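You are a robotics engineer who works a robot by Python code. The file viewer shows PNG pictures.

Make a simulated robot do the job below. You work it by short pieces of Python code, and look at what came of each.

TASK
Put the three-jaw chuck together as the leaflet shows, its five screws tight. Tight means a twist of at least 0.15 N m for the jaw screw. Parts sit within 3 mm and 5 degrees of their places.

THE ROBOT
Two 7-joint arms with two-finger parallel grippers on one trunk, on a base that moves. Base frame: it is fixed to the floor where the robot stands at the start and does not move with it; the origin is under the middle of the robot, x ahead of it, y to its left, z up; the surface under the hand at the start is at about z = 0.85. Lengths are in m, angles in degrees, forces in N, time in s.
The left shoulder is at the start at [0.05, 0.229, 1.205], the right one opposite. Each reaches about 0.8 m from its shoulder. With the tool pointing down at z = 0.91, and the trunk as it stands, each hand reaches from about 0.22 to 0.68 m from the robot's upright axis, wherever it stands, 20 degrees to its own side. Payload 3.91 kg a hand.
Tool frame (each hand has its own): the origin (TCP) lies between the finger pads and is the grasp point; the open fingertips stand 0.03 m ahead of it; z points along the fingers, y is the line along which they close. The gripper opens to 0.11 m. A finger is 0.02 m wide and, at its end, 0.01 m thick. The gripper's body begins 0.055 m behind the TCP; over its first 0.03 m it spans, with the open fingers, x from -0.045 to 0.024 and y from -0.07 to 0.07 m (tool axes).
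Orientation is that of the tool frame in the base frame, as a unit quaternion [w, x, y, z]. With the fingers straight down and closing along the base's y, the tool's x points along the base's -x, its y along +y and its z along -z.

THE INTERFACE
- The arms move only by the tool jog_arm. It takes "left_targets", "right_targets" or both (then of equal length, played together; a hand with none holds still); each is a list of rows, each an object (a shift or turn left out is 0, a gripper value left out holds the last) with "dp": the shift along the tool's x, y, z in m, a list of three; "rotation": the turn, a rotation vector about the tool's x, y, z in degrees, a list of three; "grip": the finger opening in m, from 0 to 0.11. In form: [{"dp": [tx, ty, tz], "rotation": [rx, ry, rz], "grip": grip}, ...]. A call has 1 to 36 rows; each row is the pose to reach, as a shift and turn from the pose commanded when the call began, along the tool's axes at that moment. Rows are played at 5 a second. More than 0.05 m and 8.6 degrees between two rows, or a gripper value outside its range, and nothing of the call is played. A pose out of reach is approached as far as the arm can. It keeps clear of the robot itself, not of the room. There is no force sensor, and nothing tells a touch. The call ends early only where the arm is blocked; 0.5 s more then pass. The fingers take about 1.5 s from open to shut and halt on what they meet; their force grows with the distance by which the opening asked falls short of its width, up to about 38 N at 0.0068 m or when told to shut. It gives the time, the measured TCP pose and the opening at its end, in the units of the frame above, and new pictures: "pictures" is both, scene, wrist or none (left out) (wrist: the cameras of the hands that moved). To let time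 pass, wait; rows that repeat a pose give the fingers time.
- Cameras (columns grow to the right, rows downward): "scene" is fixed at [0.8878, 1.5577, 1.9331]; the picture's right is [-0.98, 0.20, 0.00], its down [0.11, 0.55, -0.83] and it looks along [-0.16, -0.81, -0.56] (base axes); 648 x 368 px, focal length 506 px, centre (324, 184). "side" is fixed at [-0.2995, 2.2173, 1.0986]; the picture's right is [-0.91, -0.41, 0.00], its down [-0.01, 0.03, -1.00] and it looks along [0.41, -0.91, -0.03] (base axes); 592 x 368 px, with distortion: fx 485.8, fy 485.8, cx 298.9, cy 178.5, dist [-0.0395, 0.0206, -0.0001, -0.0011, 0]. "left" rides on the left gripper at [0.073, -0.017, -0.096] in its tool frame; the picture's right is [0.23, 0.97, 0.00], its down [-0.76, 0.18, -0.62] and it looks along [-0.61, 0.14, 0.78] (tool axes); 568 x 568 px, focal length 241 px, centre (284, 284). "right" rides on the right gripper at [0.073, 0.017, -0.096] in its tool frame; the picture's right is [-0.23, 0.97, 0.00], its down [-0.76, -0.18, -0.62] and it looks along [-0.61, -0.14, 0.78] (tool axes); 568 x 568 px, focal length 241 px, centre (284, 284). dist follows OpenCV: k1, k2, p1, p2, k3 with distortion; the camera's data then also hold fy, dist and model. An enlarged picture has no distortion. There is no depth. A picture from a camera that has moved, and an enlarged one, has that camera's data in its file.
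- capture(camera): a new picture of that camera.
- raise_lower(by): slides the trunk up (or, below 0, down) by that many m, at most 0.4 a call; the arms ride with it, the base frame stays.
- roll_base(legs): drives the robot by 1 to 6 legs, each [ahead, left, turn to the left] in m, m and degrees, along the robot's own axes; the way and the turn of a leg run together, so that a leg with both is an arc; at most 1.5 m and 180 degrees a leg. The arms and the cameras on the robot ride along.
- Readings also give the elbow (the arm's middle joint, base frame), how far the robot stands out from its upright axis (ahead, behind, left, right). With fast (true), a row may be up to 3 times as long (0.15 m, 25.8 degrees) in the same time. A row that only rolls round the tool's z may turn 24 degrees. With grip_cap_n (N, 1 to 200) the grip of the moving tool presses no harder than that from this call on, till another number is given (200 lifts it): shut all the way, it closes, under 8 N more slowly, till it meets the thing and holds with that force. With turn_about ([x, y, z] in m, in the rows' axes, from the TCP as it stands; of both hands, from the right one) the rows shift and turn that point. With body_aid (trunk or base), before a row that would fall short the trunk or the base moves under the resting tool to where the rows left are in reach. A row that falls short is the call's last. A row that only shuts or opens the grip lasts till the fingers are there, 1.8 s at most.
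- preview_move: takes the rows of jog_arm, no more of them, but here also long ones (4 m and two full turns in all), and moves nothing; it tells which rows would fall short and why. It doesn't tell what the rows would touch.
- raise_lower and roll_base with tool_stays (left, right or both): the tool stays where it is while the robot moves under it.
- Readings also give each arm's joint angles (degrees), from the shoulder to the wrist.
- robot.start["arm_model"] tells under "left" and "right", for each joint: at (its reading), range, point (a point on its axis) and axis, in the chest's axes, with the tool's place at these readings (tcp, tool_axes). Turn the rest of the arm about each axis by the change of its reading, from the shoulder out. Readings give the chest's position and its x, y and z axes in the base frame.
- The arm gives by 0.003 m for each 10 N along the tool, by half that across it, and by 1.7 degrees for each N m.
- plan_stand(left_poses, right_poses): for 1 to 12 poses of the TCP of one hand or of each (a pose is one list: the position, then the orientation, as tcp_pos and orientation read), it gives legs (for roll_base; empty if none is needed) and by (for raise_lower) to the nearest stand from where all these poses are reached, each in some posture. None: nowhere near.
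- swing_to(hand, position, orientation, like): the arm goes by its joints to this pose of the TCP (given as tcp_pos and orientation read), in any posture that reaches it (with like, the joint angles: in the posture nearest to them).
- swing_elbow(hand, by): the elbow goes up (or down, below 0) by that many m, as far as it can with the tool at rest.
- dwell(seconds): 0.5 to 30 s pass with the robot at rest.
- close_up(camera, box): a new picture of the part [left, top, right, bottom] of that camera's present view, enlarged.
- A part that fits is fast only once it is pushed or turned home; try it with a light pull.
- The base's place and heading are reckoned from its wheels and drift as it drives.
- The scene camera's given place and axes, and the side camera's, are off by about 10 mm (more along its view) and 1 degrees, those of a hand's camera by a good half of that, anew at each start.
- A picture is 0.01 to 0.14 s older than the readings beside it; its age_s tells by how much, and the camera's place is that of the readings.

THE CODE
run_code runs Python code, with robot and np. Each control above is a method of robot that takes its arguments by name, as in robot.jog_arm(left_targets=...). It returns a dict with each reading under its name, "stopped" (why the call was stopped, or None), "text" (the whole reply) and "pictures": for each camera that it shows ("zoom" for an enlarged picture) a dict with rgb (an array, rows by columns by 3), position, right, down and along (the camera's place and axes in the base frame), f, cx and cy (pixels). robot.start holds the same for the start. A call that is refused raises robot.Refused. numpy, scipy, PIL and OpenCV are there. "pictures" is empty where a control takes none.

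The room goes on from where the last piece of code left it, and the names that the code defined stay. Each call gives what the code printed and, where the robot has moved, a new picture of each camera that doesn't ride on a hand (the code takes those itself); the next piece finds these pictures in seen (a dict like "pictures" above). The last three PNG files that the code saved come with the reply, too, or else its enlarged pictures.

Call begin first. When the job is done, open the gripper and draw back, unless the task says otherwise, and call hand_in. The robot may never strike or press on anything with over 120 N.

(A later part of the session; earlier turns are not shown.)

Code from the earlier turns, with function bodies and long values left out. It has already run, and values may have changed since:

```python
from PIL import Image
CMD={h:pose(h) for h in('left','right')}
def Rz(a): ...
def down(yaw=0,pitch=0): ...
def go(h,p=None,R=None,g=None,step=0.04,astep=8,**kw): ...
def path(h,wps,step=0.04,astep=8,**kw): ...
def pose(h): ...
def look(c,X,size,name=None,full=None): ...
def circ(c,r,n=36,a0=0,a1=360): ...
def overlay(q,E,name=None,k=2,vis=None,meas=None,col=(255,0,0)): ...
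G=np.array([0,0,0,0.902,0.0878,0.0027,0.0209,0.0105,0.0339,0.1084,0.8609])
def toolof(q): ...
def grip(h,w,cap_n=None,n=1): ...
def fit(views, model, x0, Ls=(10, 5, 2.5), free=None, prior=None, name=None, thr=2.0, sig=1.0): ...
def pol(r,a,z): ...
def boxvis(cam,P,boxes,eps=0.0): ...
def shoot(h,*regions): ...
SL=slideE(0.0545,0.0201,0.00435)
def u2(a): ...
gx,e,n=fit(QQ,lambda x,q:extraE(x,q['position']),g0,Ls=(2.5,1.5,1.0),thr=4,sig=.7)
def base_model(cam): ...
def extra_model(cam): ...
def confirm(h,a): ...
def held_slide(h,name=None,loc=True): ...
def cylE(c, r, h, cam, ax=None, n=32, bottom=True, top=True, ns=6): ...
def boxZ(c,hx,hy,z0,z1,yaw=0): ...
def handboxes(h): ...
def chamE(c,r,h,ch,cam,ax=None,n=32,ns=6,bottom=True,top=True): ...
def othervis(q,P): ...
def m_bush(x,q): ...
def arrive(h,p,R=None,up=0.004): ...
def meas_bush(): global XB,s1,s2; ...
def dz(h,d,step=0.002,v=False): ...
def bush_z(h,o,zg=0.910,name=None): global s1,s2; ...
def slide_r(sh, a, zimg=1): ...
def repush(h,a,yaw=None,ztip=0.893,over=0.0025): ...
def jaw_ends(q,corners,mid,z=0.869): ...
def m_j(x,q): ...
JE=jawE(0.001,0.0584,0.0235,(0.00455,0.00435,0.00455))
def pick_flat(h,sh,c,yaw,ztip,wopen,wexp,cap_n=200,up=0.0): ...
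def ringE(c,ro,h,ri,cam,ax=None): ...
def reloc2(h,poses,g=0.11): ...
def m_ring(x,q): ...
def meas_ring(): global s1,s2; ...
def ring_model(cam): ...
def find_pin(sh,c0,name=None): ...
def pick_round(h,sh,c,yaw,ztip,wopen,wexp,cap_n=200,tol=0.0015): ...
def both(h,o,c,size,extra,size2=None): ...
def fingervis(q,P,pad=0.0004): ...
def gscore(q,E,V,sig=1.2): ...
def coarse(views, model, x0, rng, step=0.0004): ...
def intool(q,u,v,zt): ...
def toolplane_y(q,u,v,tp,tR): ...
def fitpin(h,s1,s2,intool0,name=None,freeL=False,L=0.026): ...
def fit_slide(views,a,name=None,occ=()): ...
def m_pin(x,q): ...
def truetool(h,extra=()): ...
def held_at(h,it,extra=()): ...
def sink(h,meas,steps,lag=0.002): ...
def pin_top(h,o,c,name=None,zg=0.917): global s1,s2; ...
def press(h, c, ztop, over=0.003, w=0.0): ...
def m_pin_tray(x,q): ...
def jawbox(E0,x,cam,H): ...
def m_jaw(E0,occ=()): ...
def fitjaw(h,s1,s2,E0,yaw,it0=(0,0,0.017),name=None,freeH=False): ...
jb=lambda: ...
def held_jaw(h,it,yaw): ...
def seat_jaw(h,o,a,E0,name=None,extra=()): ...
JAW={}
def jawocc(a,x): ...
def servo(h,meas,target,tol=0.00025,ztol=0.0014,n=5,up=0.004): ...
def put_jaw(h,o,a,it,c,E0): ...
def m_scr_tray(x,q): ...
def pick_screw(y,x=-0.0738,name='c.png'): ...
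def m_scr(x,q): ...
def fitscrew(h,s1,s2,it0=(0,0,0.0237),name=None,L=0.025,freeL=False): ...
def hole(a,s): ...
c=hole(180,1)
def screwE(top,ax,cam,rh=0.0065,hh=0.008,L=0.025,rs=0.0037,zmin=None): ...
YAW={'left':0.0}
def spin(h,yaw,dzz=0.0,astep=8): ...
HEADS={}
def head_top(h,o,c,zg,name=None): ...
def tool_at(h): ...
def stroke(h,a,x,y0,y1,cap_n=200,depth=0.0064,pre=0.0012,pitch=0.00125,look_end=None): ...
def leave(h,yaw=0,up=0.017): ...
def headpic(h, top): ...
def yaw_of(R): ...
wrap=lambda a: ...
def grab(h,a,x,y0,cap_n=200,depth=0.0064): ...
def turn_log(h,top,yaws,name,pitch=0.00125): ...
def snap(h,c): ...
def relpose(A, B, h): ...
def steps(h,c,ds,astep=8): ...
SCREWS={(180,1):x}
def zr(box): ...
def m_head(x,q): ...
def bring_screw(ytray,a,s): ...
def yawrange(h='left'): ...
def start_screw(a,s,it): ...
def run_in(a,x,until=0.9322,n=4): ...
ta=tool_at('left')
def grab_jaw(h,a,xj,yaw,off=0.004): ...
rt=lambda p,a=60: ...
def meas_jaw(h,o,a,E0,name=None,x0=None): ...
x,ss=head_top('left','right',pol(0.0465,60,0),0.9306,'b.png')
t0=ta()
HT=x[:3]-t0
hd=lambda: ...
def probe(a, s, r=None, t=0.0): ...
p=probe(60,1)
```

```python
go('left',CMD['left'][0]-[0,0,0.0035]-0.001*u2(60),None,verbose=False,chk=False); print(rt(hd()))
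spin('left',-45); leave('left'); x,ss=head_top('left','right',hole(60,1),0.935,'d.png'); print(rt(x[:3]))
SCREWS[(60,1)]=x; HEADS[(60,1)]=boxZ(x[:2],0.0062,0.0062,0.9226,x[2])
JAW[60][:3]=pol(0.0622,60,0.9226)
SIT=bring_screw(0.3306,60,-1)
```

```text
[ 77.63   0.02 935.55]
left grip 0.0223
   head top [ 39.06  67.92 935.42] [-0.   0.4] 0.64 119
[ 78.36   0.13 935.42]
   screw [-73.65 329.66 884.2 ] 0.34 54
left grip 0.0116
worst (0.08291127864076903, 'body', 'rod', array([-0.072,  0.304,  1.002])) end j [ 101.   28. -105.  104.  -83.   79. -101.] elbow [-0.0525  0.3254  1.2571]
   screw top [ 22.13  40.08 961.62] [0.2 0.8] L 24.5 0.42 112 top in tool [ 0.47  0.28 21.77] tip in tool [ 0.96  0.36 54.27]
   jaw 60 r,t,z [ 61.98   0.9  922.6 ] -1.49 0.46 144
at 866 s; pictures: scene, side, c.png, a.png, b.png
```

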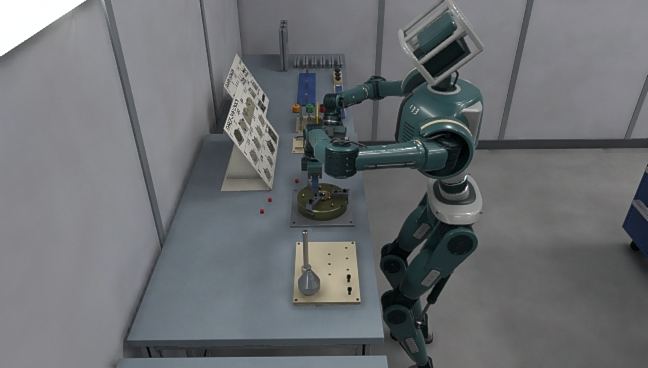

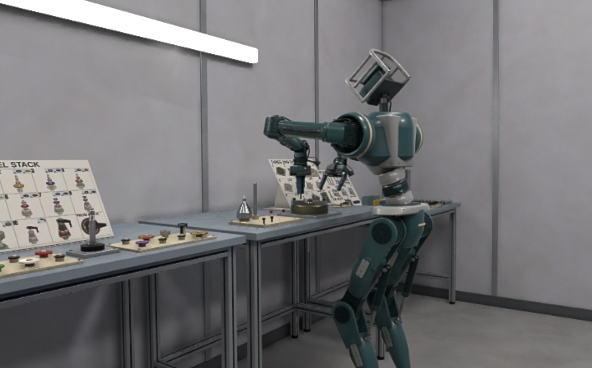

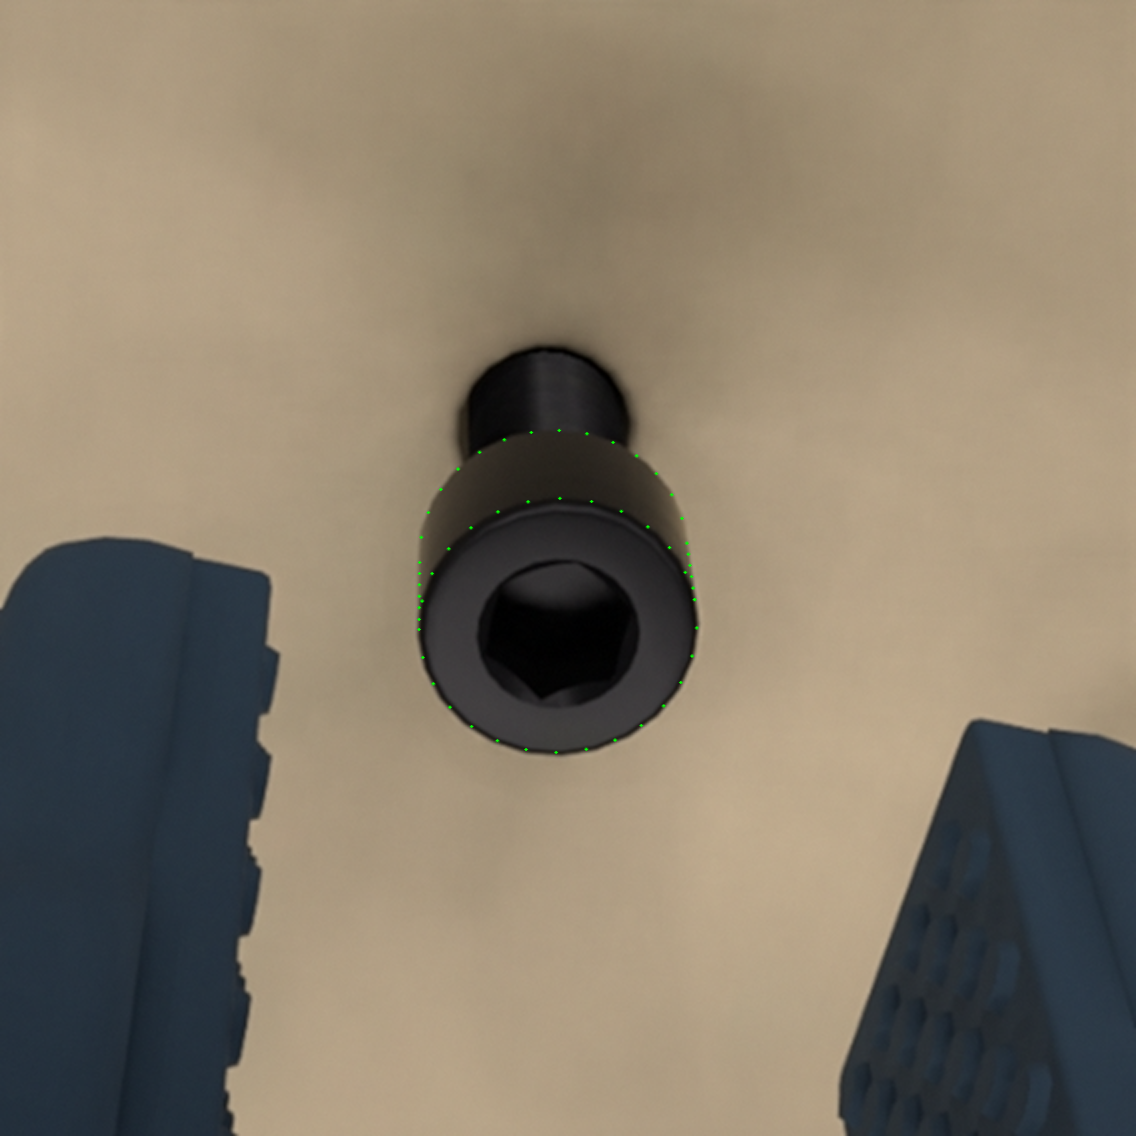

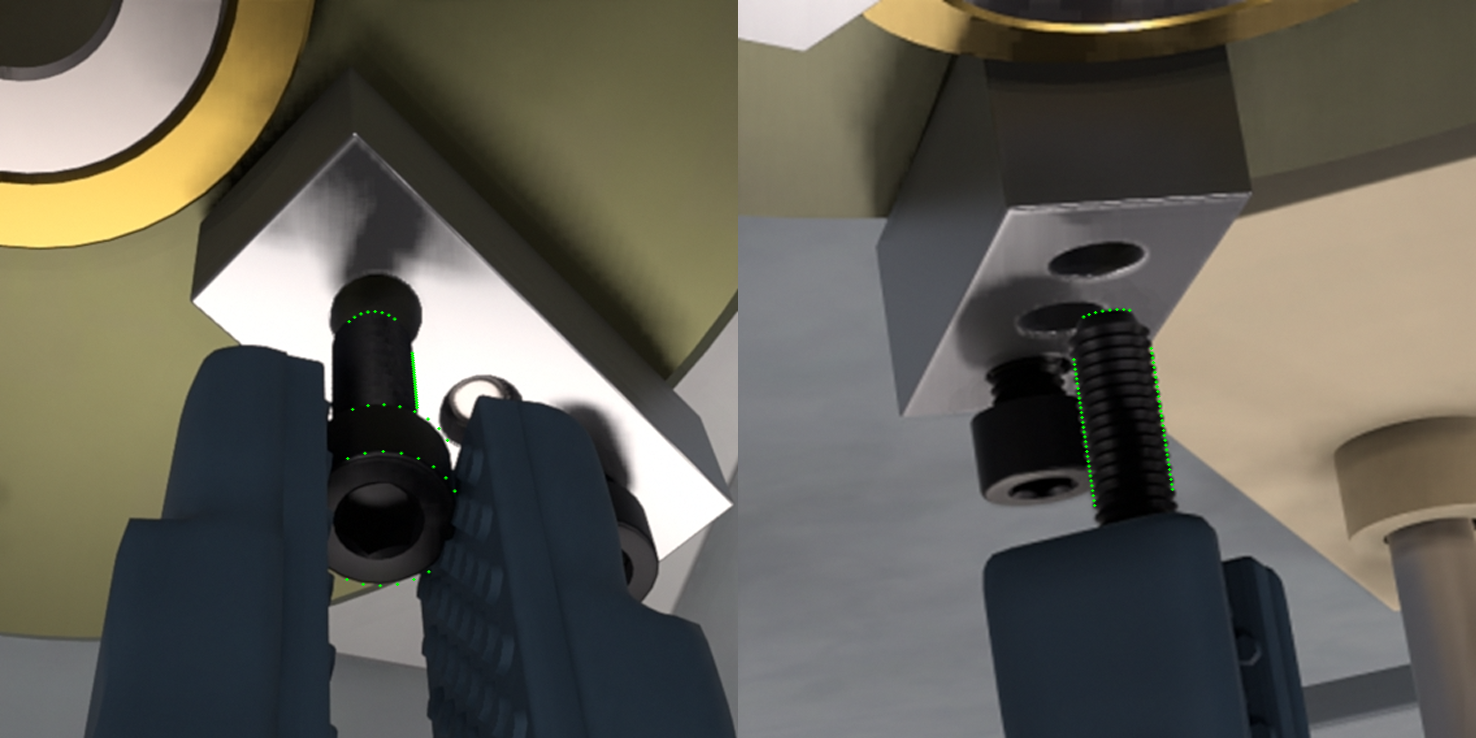

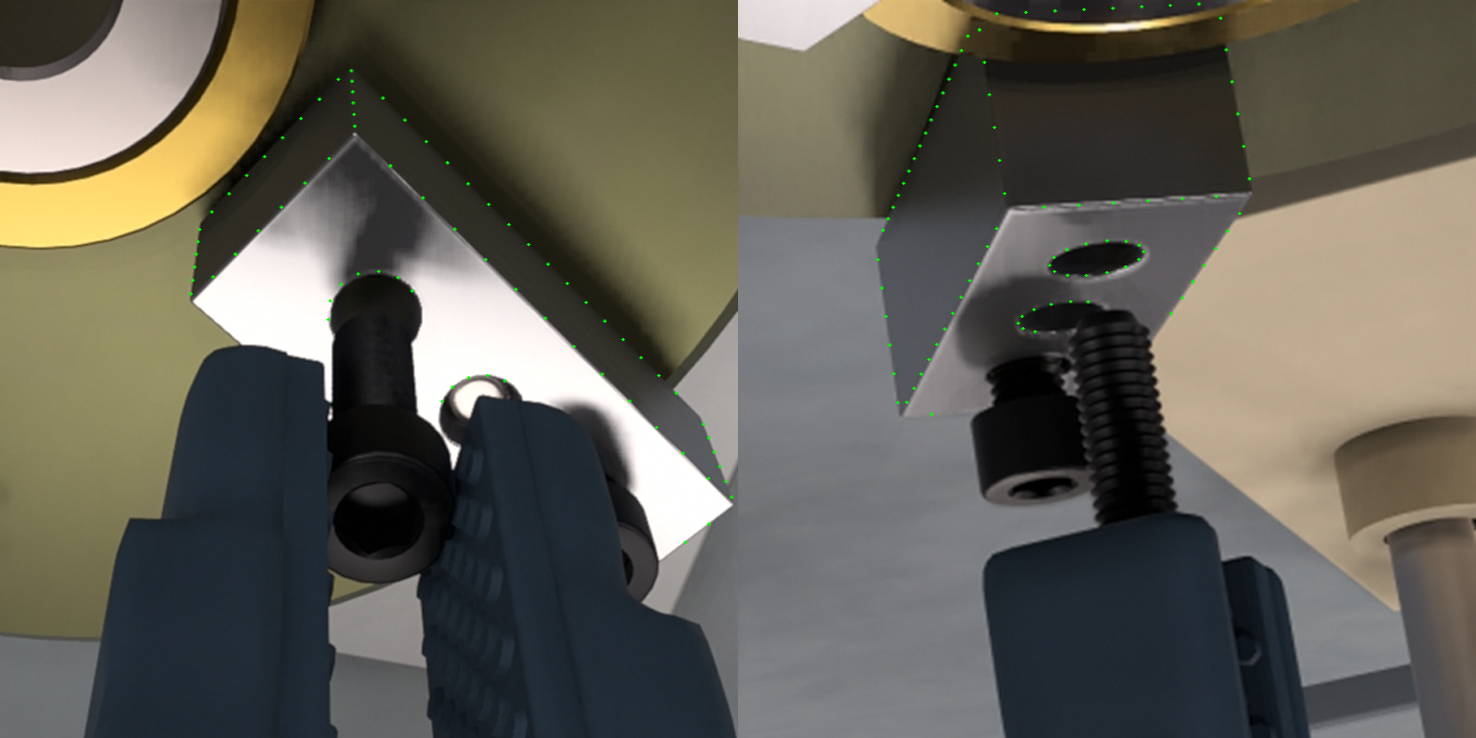

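```python
def mk_hd(it):
    f=held_at('left',it,list(HEADS.values()))
    return lambda: f()+[0,0,0.0325]
hd=mk_hd(SIT)
p=probe(60,-1,t=0.0001)
look('right',p,0.06,'a.png');
```

```text
off mm [-0.23 -0.24  2.86]
   off mm [-0.07 -0.26  0.36]
   at [ 21.24  39.58 953.71] lag -0.16
   at [ 22.34  39.99 948.7 ] lag -0.17
   at [ 22.35  40.02 943.58] lag -0.29
   at [ 21.58  40.35 939.93] lag 0.06
   off mm [-1.55  0.1   0.93]
   off mm [ 0.6  -0.52  0.85]
   off mm [-0.21  0.59  0.46]
   off mm [0.98 0.63 0.37]
   off mm [-0.1  -0.57 -0.5 ]
   down [ 45.91  -0.13 937.06] lag -0.24
   down [ 45.9   -0.18 935.89] lag -0.2
   down [ 45.85  -0.15 934.81] lag -0.08
   down [ 45.83  -0.14 933.64] lag -0.05
   down [ 45.79  -0.13 932.51] lag 0.02
at 878 s; pictures: scene, side, a.png
```

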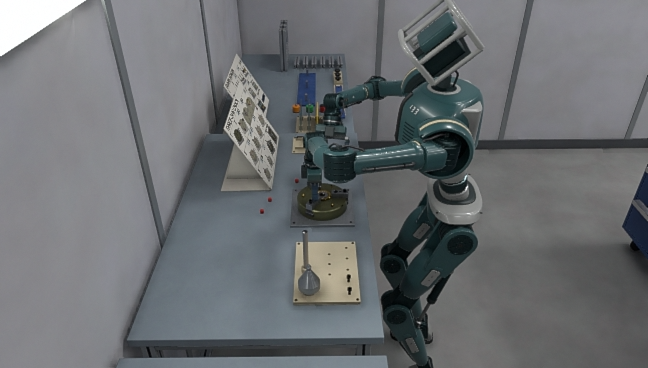

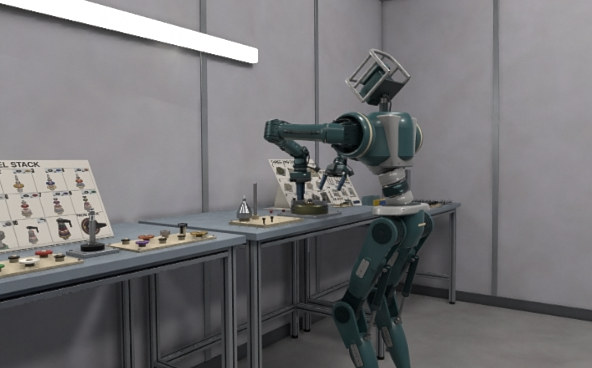

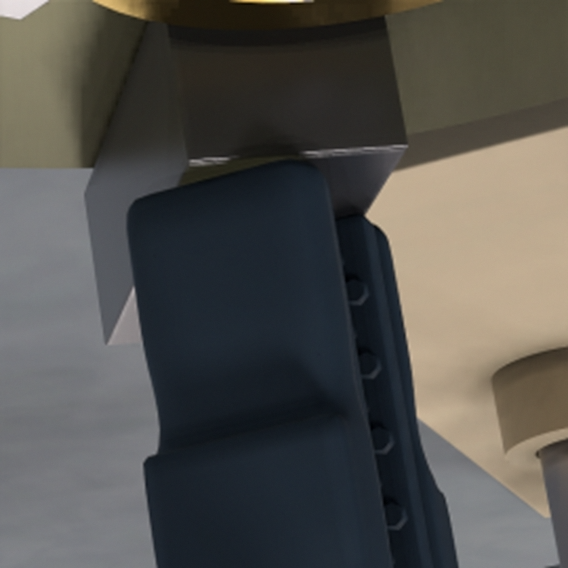

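```python
go('left',CMD['left'][0]+[0,0,0.975-hd()[2]],None,step=0.004,verbose=False,chk=False)
go('right',pol(0.175,-108,0.985),down(80,30),verbose=False)
c=hole(180,-1); go('left',CMD['left'][0]+np.r_[(c-hd())[:2],0],None,step=0.02,verbose=False)
p=probe(180,-1,r=0.0468,t=-0.0002)
s1,s2=both('left','right',p-[0,0,0.008],0.06,[]); Image.fromarray(np.hstack([s1[1]['rgb'],s2[1]['rgb']])).save('a.png')
```

```text
off mm [ 0.62 -0.7   2.37]
   off mm [-0.3  0.3  1. ]
   at [-46.9    1.57 955.49] lag 0.97
   at [-47.31   1.03 950.08] lag 0.56
   at [-47.38   0.45 945.6 ] lag 1.08
   at [-47.53   0.64 940.79] lag 0.27
   off mm [-0.72  0.44  1.78]
   off mm [0.13 0.45 0.41]
   down [ 46.79  -0.57 937.92] lag -0.29
   down [ 46.87  -0.54 936.83] lag -0.19
   down [ 46.87  -0.78 935.37] lag -0.44
   down [ 46.86  -0.79 935.34] lag 0.73
   down [ 46.84  -0.8  935.3 ] lag 1.89
at 892 s; pictures: scene, side, a.png
```

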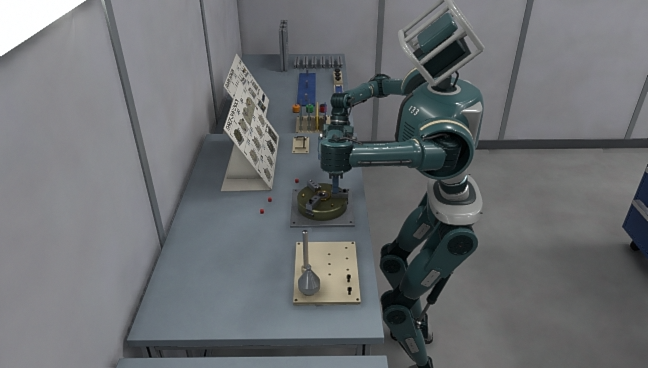

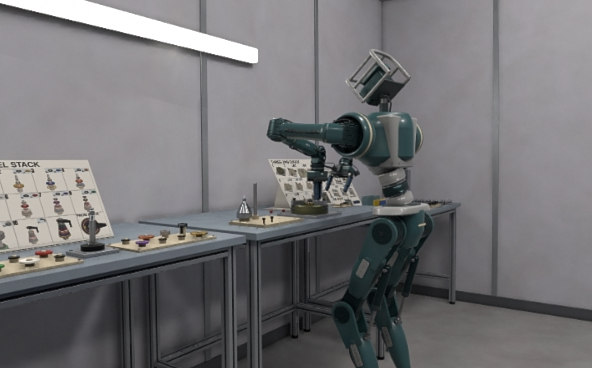

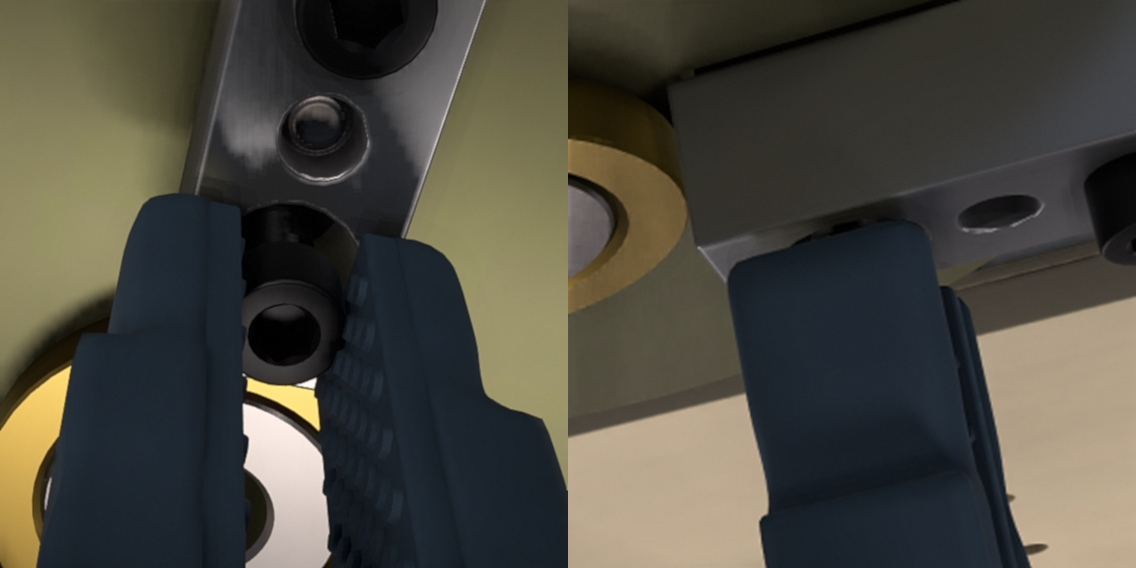

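```python
for k in range(3):
    dz('left',0.0016); print('up',rt(hd(),180),'cmdz',round((CMD['left'][0][2]-SIT[2]+0.0325)*1000,2))
for y in(40,80,120,160):
    if hd()[2]>0.9368: break
    spin('left',y); print('yaw',y,rt(hd(),180))
look('right',p,0.06,'a.png');
```

```text
up [ 46.84  -0.81 935.32] cmdz 936.06
up [ 46.86  -0.83 935.35] cmdz 937.66
up [ 46.88  -0.83 935.37] cmdz 939.26
yaw 40 [ 46.8    0.27 937.88]
at 894 s; pictures: scene, side, a.png
```

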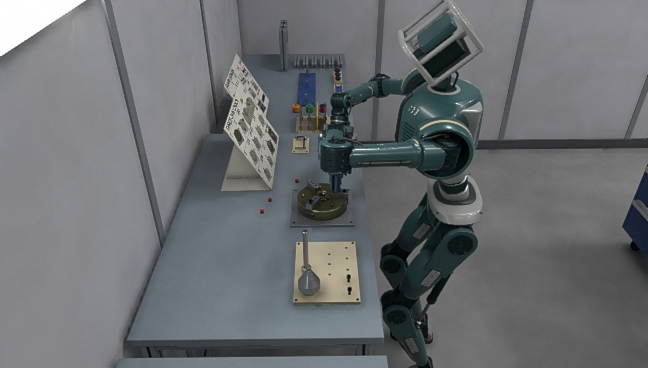

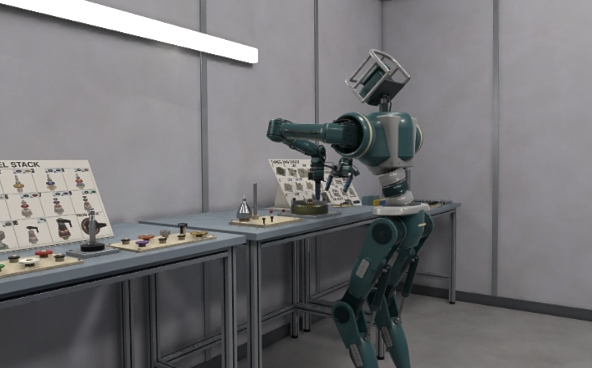

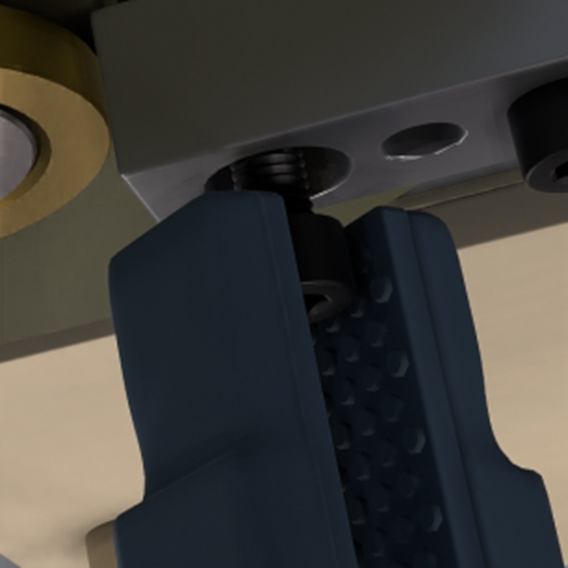

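```python
go('left',CMD['left'][0]+[0,0,0.035],None,step=0.004,verbose=False,chk=False); spin('left',0,astep=20)
print(G,gx,SL[:,:3].min(0),SL[:,:3].max(0))
```

```text
[0.     0.     0.     0.902  0.0878 0.0027 0.0209 0.0105 0.0339 0.1084
 0.8609] [0.0851 0.0963 0.0041 0.8627 0.0674 0.0025 0.9109] [-0.0272 -0.01    0.    ] [0.0272 0.01   0.    ]
at 897 s; pictures: scene, side
```

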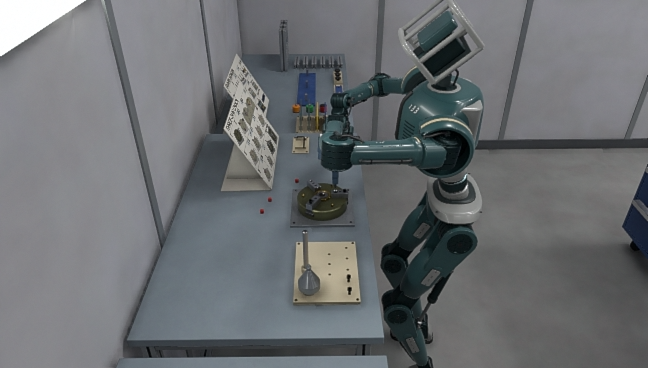

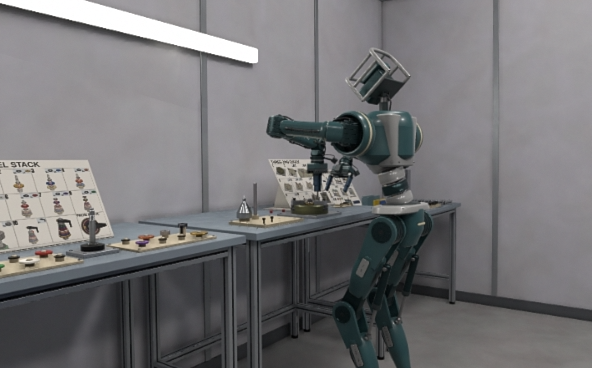

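```python
def back_out(a,ymax=200):
    # light pull, counter-clockwise, until the screw is free
    p=hd(); z=p[2]; off=CMD['left'][0][2]+0.0325-SIT[2]
    dz('left',z+0.0032-off,0.002); p=hd(); held=p[2]<z+0.0012; print('   pull',rt(p,a),'held' if held else 'free')
    while hd()[2]<0.9368 and YAW['left']<ymax: spin('left',YAW['left']+40)
    assert hd()[2]>0.9368; print('   free at yaw',YAW['left'])
    go('left',CMD['left'][0]+[0,0,0.035],None,step=0.004,verbose=False,chk=False); spin('left',0,astep=20); return held
go('right',pol(0.21,-108,0.99),down(-280,30),verbose=False)
for s in(-1,1):
    c=hole(-60,s); go('left',CMD['left'][0]+np.r_[(c-hd())[:2],0],None,step=0.02,verbose=False)
    p=probe(-60,s,t=0.0001); print(s,back_out(-60))
look('right',p,0.1,'a.png');
```

```text
off mm [-0.1   0.52  1.54]
   off mm [-0.11 -0.48 -0.09]
   at [ 22.99 -41.25 953.47] lag 0.07
   at [ 23.19 -40.9  948.52] lag 0.12
   at [ 23.16 -40.99 943.95] lag 0.55
   at [ 23.12 -40.99 940.1 ] lag 0.7
   off mm [-0.16 -0.86  1.1 ]
   off mm [-0.17 -0.77  0.49]
   off mm [0.06 0.19 1.15]
   down [ 46.26   0.31 937.96] lag -1.0
   down [ 46.25   0.33 936.88] lag -0.88
   down [ 46.29   0.02 935.54] lag -1.01
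   down [ 46.29   0.08 935.52] lag 0.16
   down [ 46.29   0.08 935.53] lag 1.37
   down [ 46.3    0.09 935.5 ] lag 2.54
   pull [ 46.4    0.4  935.59] held
   free at yaw 40
-1 True
   off mm [-0.04  0.35  2.99]
   off mm [ 0.16 -0.45 -0.25]
   at [ 40.11 -67.11 953.73] lag 0.47
   at [ 39.77 -67.19 949.26] lag 0.99
   at [ 39.77 -67.31 944.06] lag 0.79
   at [ 39.09 -67.36 940.5 ] lag 1.23
   off mm [-0.19  0.49  1.49]
   off mm [-0.11  0.45  0.15]
   down [ 77.95   0.28 937.47] lag -0.49
   down [ 78.01   0.41 935.58] lag -1.18
   down [ 78.01   0.4  935.59] lag 0.03
   down [ 78.01   0.39 935.59] lag 1.23
   down [ 78.03   0.4  935.66] lag 2.5
   pull [ 78.38  -0.49 938.01] free
   free at yaw 0
1 False
at 929 s; pictures: scene, side, a.png
```

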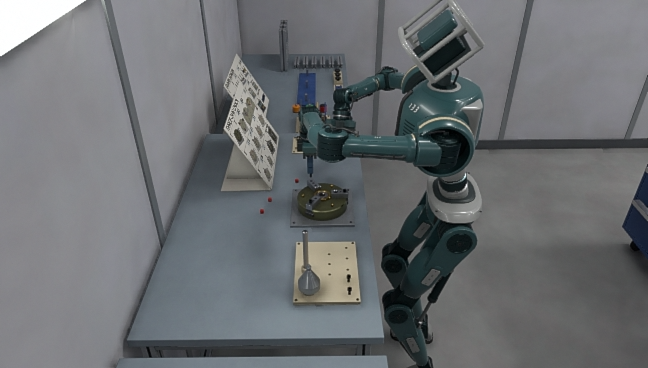

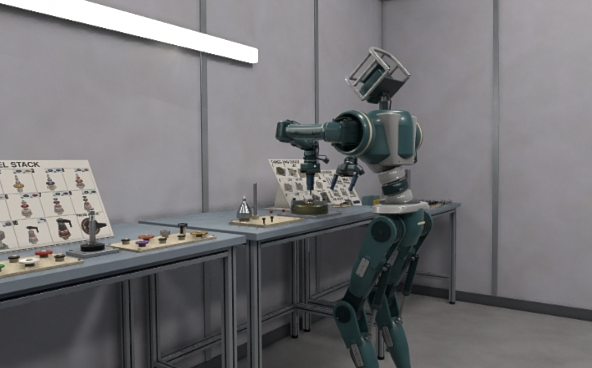

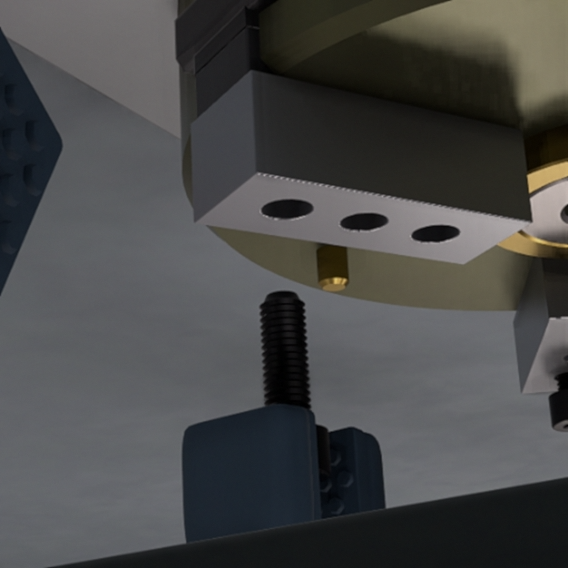

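```python
go('left',CMD['left'][0]+[0,0,0.004],None,verbose=False); spin('left',120,astep=20)
xj=meas_jaw('left','right',-60,JE,'a.png')
s1,s2=both('left','right',pol(0.088,-60,0.895),0.06,[]); Image.fromarray(np.hstack([s1[1]['rgb'],s2[1]['rgb']])).save('b.png'); SS=(s1,s2)
```

```text
jaw -60 r,t,z [ 62.27  -0.72 922.62] -0.28 0.38 181
at 931 s; pictures: scene, side, a.png, b.png
```

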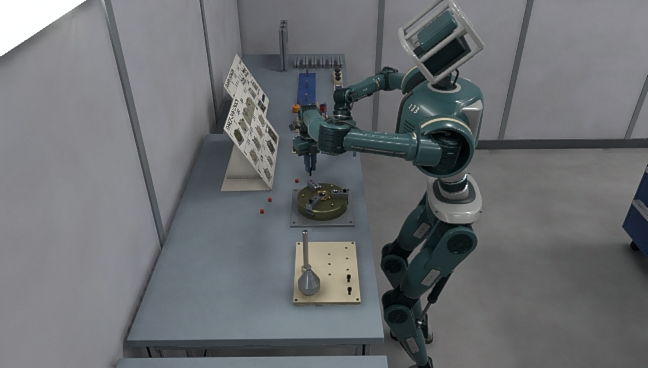

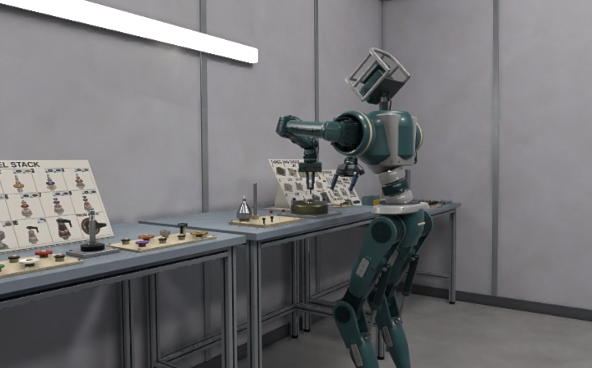

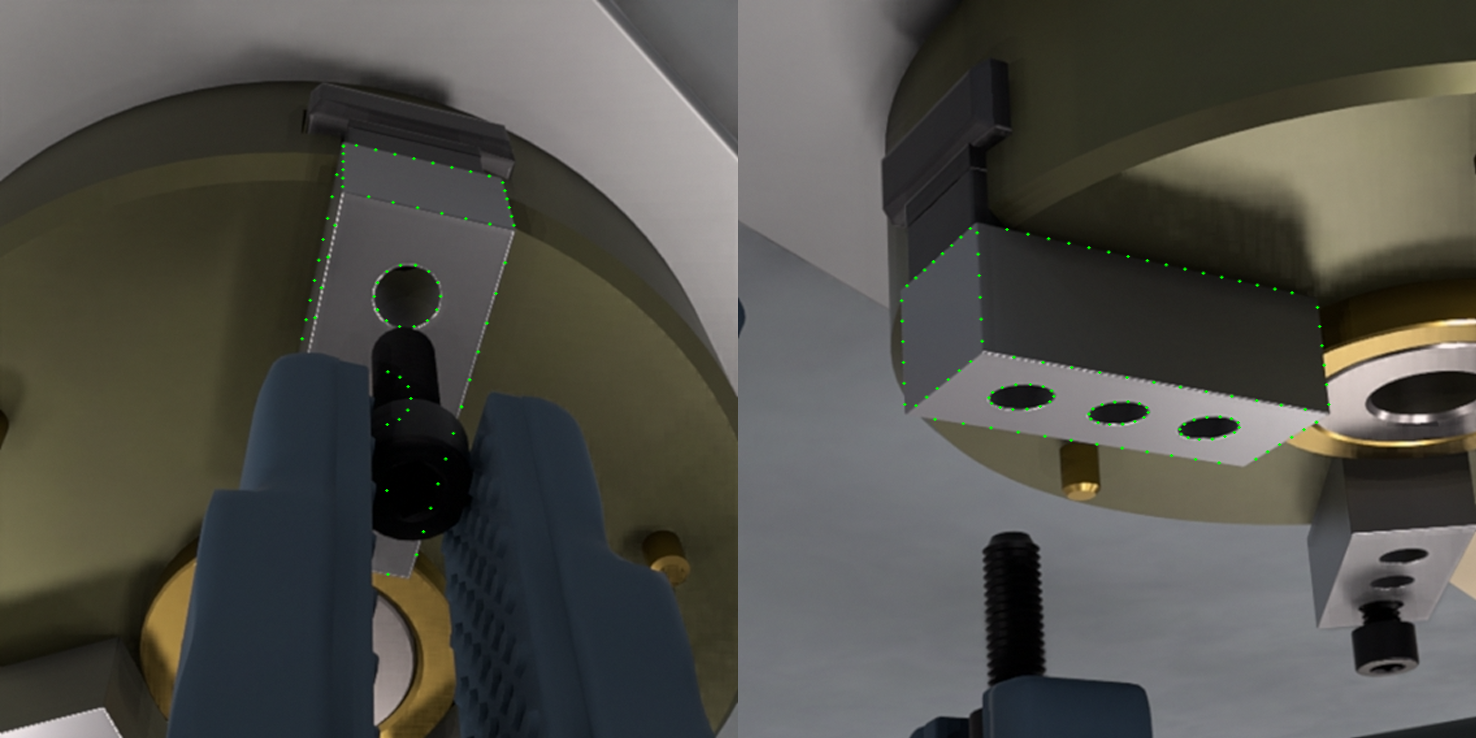

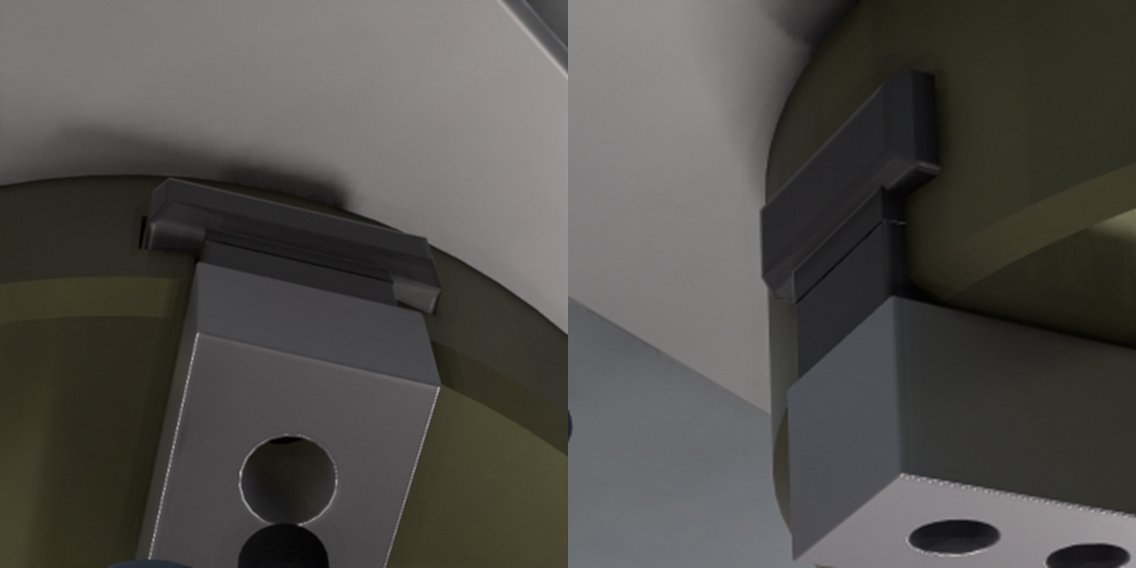

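```python
spin('left',0,astep=20); c=hole(-60,1)
go('left',CMD['left'][0]+np.r_[(c-hd())[:2],0.963-hd()[2]],None,step=0.006,verbose=False,chk=False)
s1,s2=both('left','right',c+[0,0,0.016],0.07,list(HEADS.values())); xp,SIT=fitscrew('left',s1,s2,it0=(0.0005,0,0.022),name='a.png',L=0.0245); hd=mk_hd(SIT)
p=probe(-60,1,t=-0.0004); print(back_out(-60))
```

```text
screw top [ 38.22 -68.21 962.13] [-0.4  0.3] L 24.5 0.36 123 top in tool [ 0.33  0.36 22.08] tip in tool [ 0.59  0.12 54.58]
   off mm [-0.42  0.27  3.62]
   off mm [ 0.72  0.63 -0.12]
   off mm [-0.78 -0.24 -1.16]
   off mm [0.4  0.66 0.26]
   off mm [-0.29 -0.01 -0.12]
   at [ 38.69 -69.16 953.58] lag 0.22
   at [ 38.45 -67.89 949.13] lag 0.77
   at [ 38.39 -68.59 943.89] lag 0.52
   at [ 38.51 -68.73 940.47] lag 1.1
   off mm [-0.34 -0.62  1.45]
   off mm [-0.45  0.37  0.12]
   off mm [-0.24 -0.62 -0.25]
   off mm [-0.37  0.4   0.71]
   off mm [-0.2  -0.7  -0.72]
   down [ 78.83  -0.46 937.09] lag -0.0
   down [ 78.87  -0.19 935.51] lag -0.38
   down [ 79.02  -0.09 935.34] lag 0.65
   down [ 79.03  -0.08 935.33] lag 1.84
   pull [ 78.93  -0.06 935.37] held
   free at yaw 40
True
at 953 s; pictures: scene, side, a.png
```

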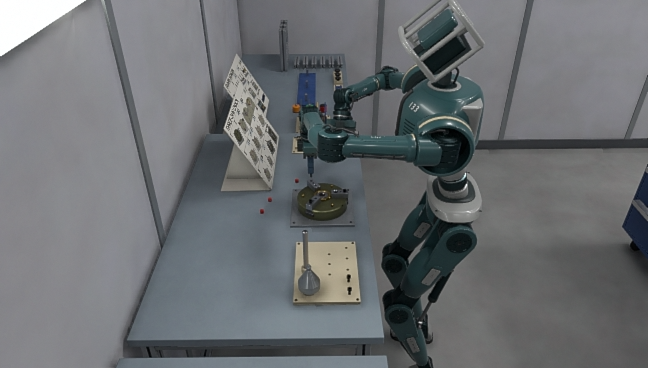

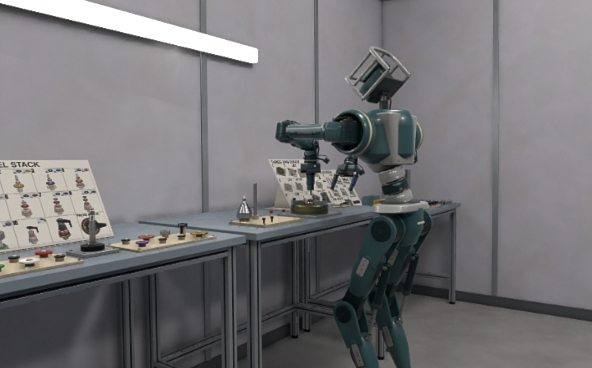

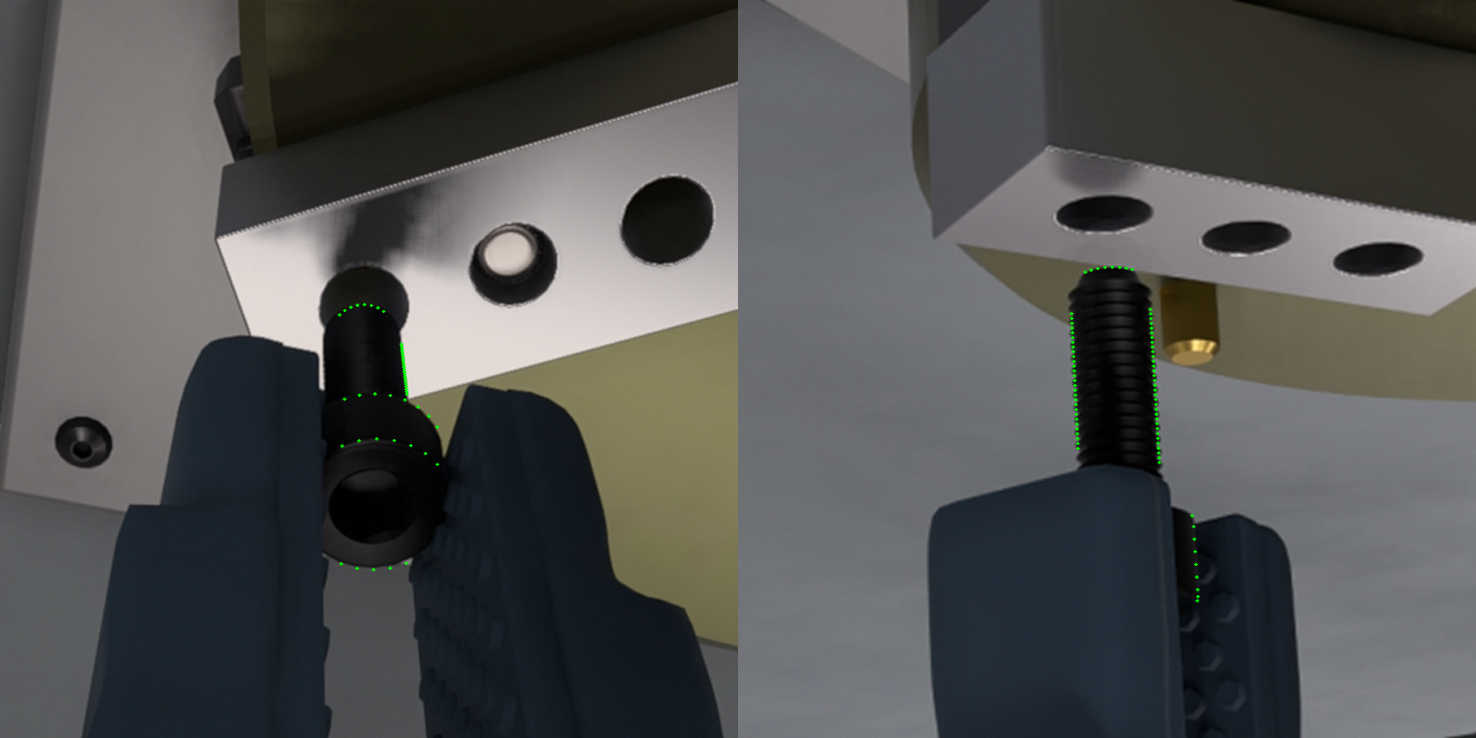

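```python
ZT=0.8615
def m_thole(x,q):
    E=circ(x[:3],x[3],36); tp,tR=toolof(q); c=tp+tR@HELD[0]
    # hidden by the held shank?
    return E,boxvis(q['position'],E[:,:3],[boxZ(c[:2],HELD[1],HELD[1],c[2],c[2]+0.03,0)])
def tray_hole(c0,name=None,r=0.0043,rng=0.003):
    sh=shoot('left',([c0[0],c0[1],ZT+0.003],0.04)); q=sh[1]
    x0=coarse([q],m_thole,[c0[0],c0[1],ZT,r],(rng,rng,0),0.0003)
    x,e,n=fit([q],m_thole,x0,Ls=(6,3),free=[0,1],name=name); tp,tR=toolof(sh[0]); tip=tp+tR@HELD[0]
    print('   hole',np.round(x[:2]*1000,2),round(e,2),n,'tip',np.round(tip*1000,2)); return x[:3],tip
HELD=[SIT,0.0042]
y=0.3297
go('left',CMD['left'][0]*[1,1,0]+[0,0,1.01],None,step=0.02,verbose=False)
path('left',[([-0.06,0.17,1.01],down(0)),([-0.0738,y,0.99],down(0)),([-0.0738,y,ZT+0.0546+0.018],down(0))],step=0.03)
c,tip=tray_hole([-0.0737,y],'a.png')
```

```text
left t 958.4 p [-0.0723  0.3283  0.933 ] err mm [ 1.5 -1.4 -1.1] rot [0.  0.  0.1] g 0.0116 j [89.6, 87.4, -110.2, 127.8, -103.0, 73.8, -133.0]
   hole [-74.88 330.01] 1.26 31 tip [-72.87 328.71 877.95]
at 958 s; pictures: scene, side, a.png
```

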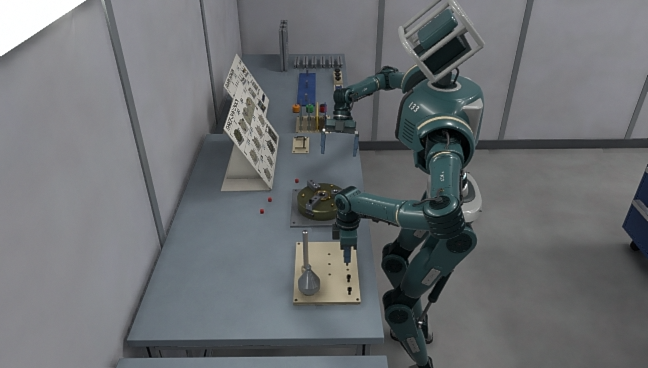

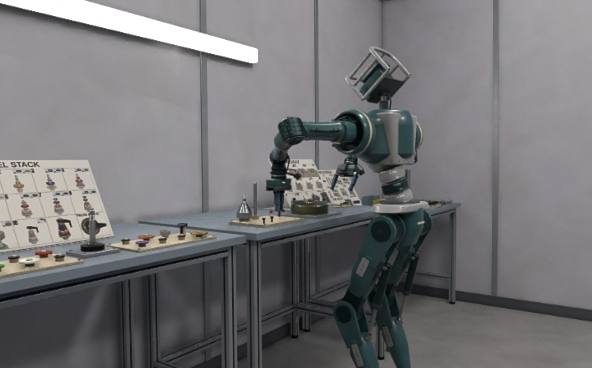

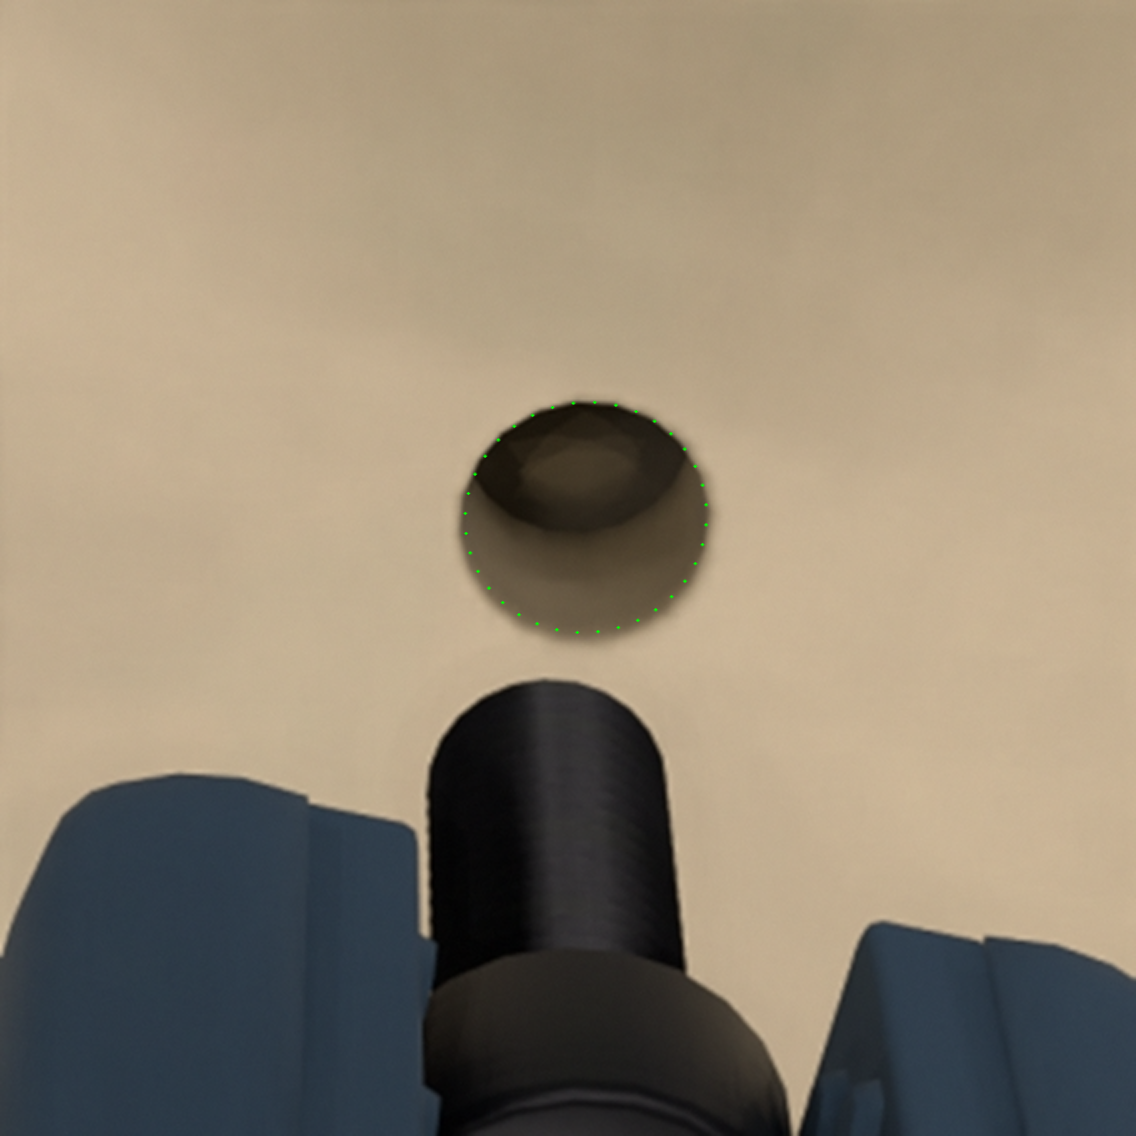

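```python
views=[]
for d in([0,-0.035,0.016],[0,0.035,0.016],[0.02,0,0.016],[-0.03,0,0.02],[0,0,0.0]):
    go('left',np.array([-0.0738,y,ZT+0.0546+0.018])+d,None,step=0.02,verbose=False); views.append(shoot('left',([-0.074,y,ZT],0.04))[1])
x=np.r_[c,0.0044]
x,e,n=fit(views,m_thole,x,Ls=(30,15,8,4)); print(np.round(x*1000,2),e,n)
Image.fromarray(np.hstack([overlay(q,m_thole(x,q)[0],k=0.6,col=(0,255,0)) for q in views])).save('a.png')
```

```text
[-74.67 329.65 861.33   4.44] 0.7851834254971225 96
at 963 s; pictures: scene, side, a.png
```

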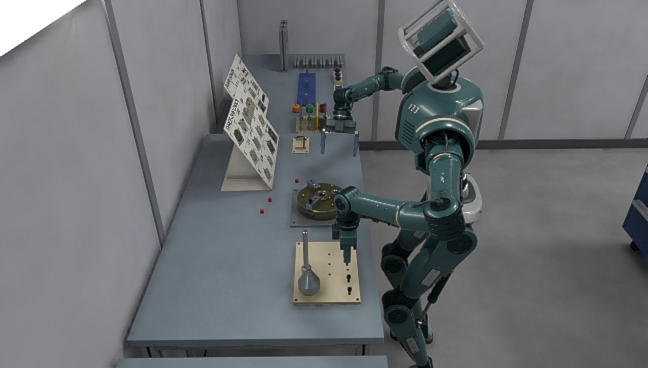

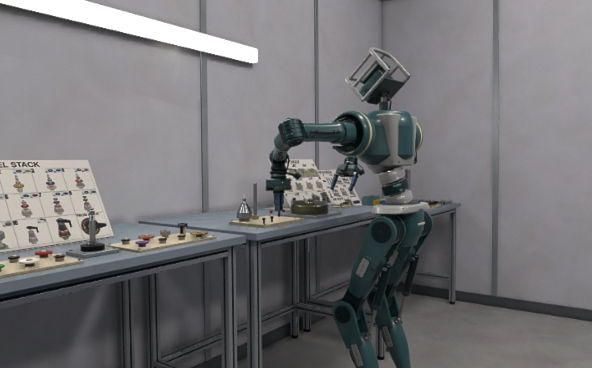

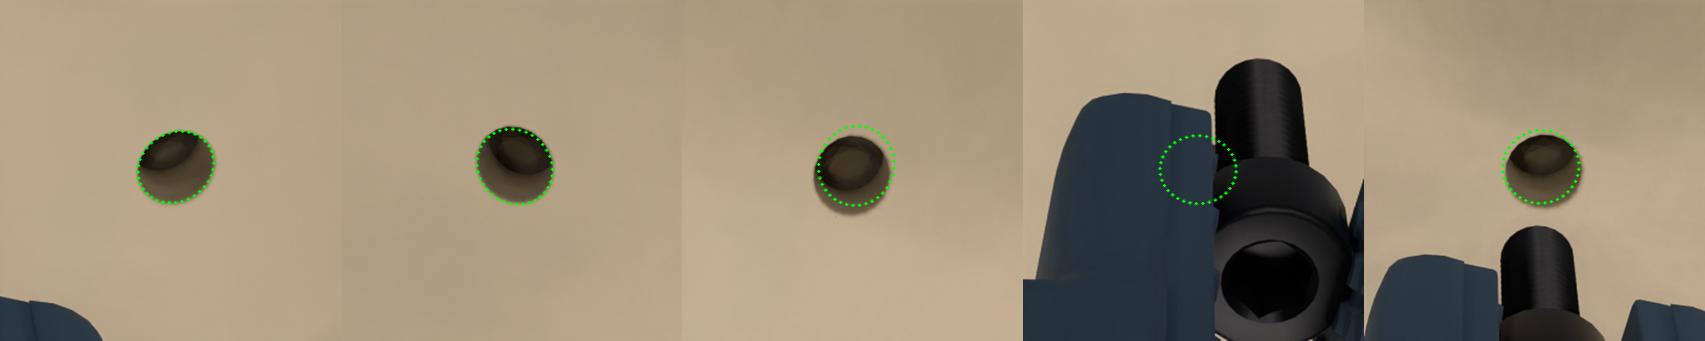

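```python
ZT=0.8613
def into_tray(c0,r=0.00445,depth=0.0085,w=0.026,name='a.png',tol=0.0005):
    c0=np.array([c0[0],c0[1],ZT]); first=[True]
    def ms():
        c,tip=tray_hole(c0,name,r,rng=0.003 if first[0] else 0.0021); first[0]=False
        return tip-np.r_[(c-c0)[:2],0]
    go('left',CMD['left'][0]+c0+[0,0,0.006]-ms(),None,step=0.005,verbose=False,chk=False)
    assert servo('left',ms,c0+[0,0,0.004],tol=tol,ztol=0.002,n=8)
    z0=pose('left')[0][2]; zc=CMD['left'][0][2]; tipz=z0-HELD[0][2]
    dz('left',-(tipz-ZT)-0.003); lag=(pose('left')[0][2]-z0)-(CMD['left'][0][2]-zc); print('   lag',round(lag*1000,1)); assert lag<0.0022
    dz('left',-(depth-0.003)); lag=(pose('left')[0][2]-z0)-(CMD['left'][0][2]-zc); print('   lag',round(lag*1000,1)); assert lag<0.003
    grip('left',w,None,2); dz('left',0.03,0.01)
into_tray([-0.0744,0.3297]); look('left',[-0.074,0.33,0.875],0.06,'b.png');
```

```text
hole [-74.16 330.1 ] 0.31 36 tip [-72.17 329.4  878.89]
   hole [-74.33 330.62] 0.23 20 tip [-75.19 331.71 867.15]
   off mm [-0.86  1.09  1.85]
   hole [-73.81 329.85] 0.56 18 tip [-74.67 330.6  865.67]
   off mm [-0.86  0.75  0.37]
   hole [-74.31 330.5 ] 0.32 16 tip [-74.03 330.16 865.07]
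   off mm [ 0.28 -0.34 -0.23]
   lag 0.7
   lag 0.4
left grip 0.0268
at 970 s; pictures: scene, side, a.png, b.png
```

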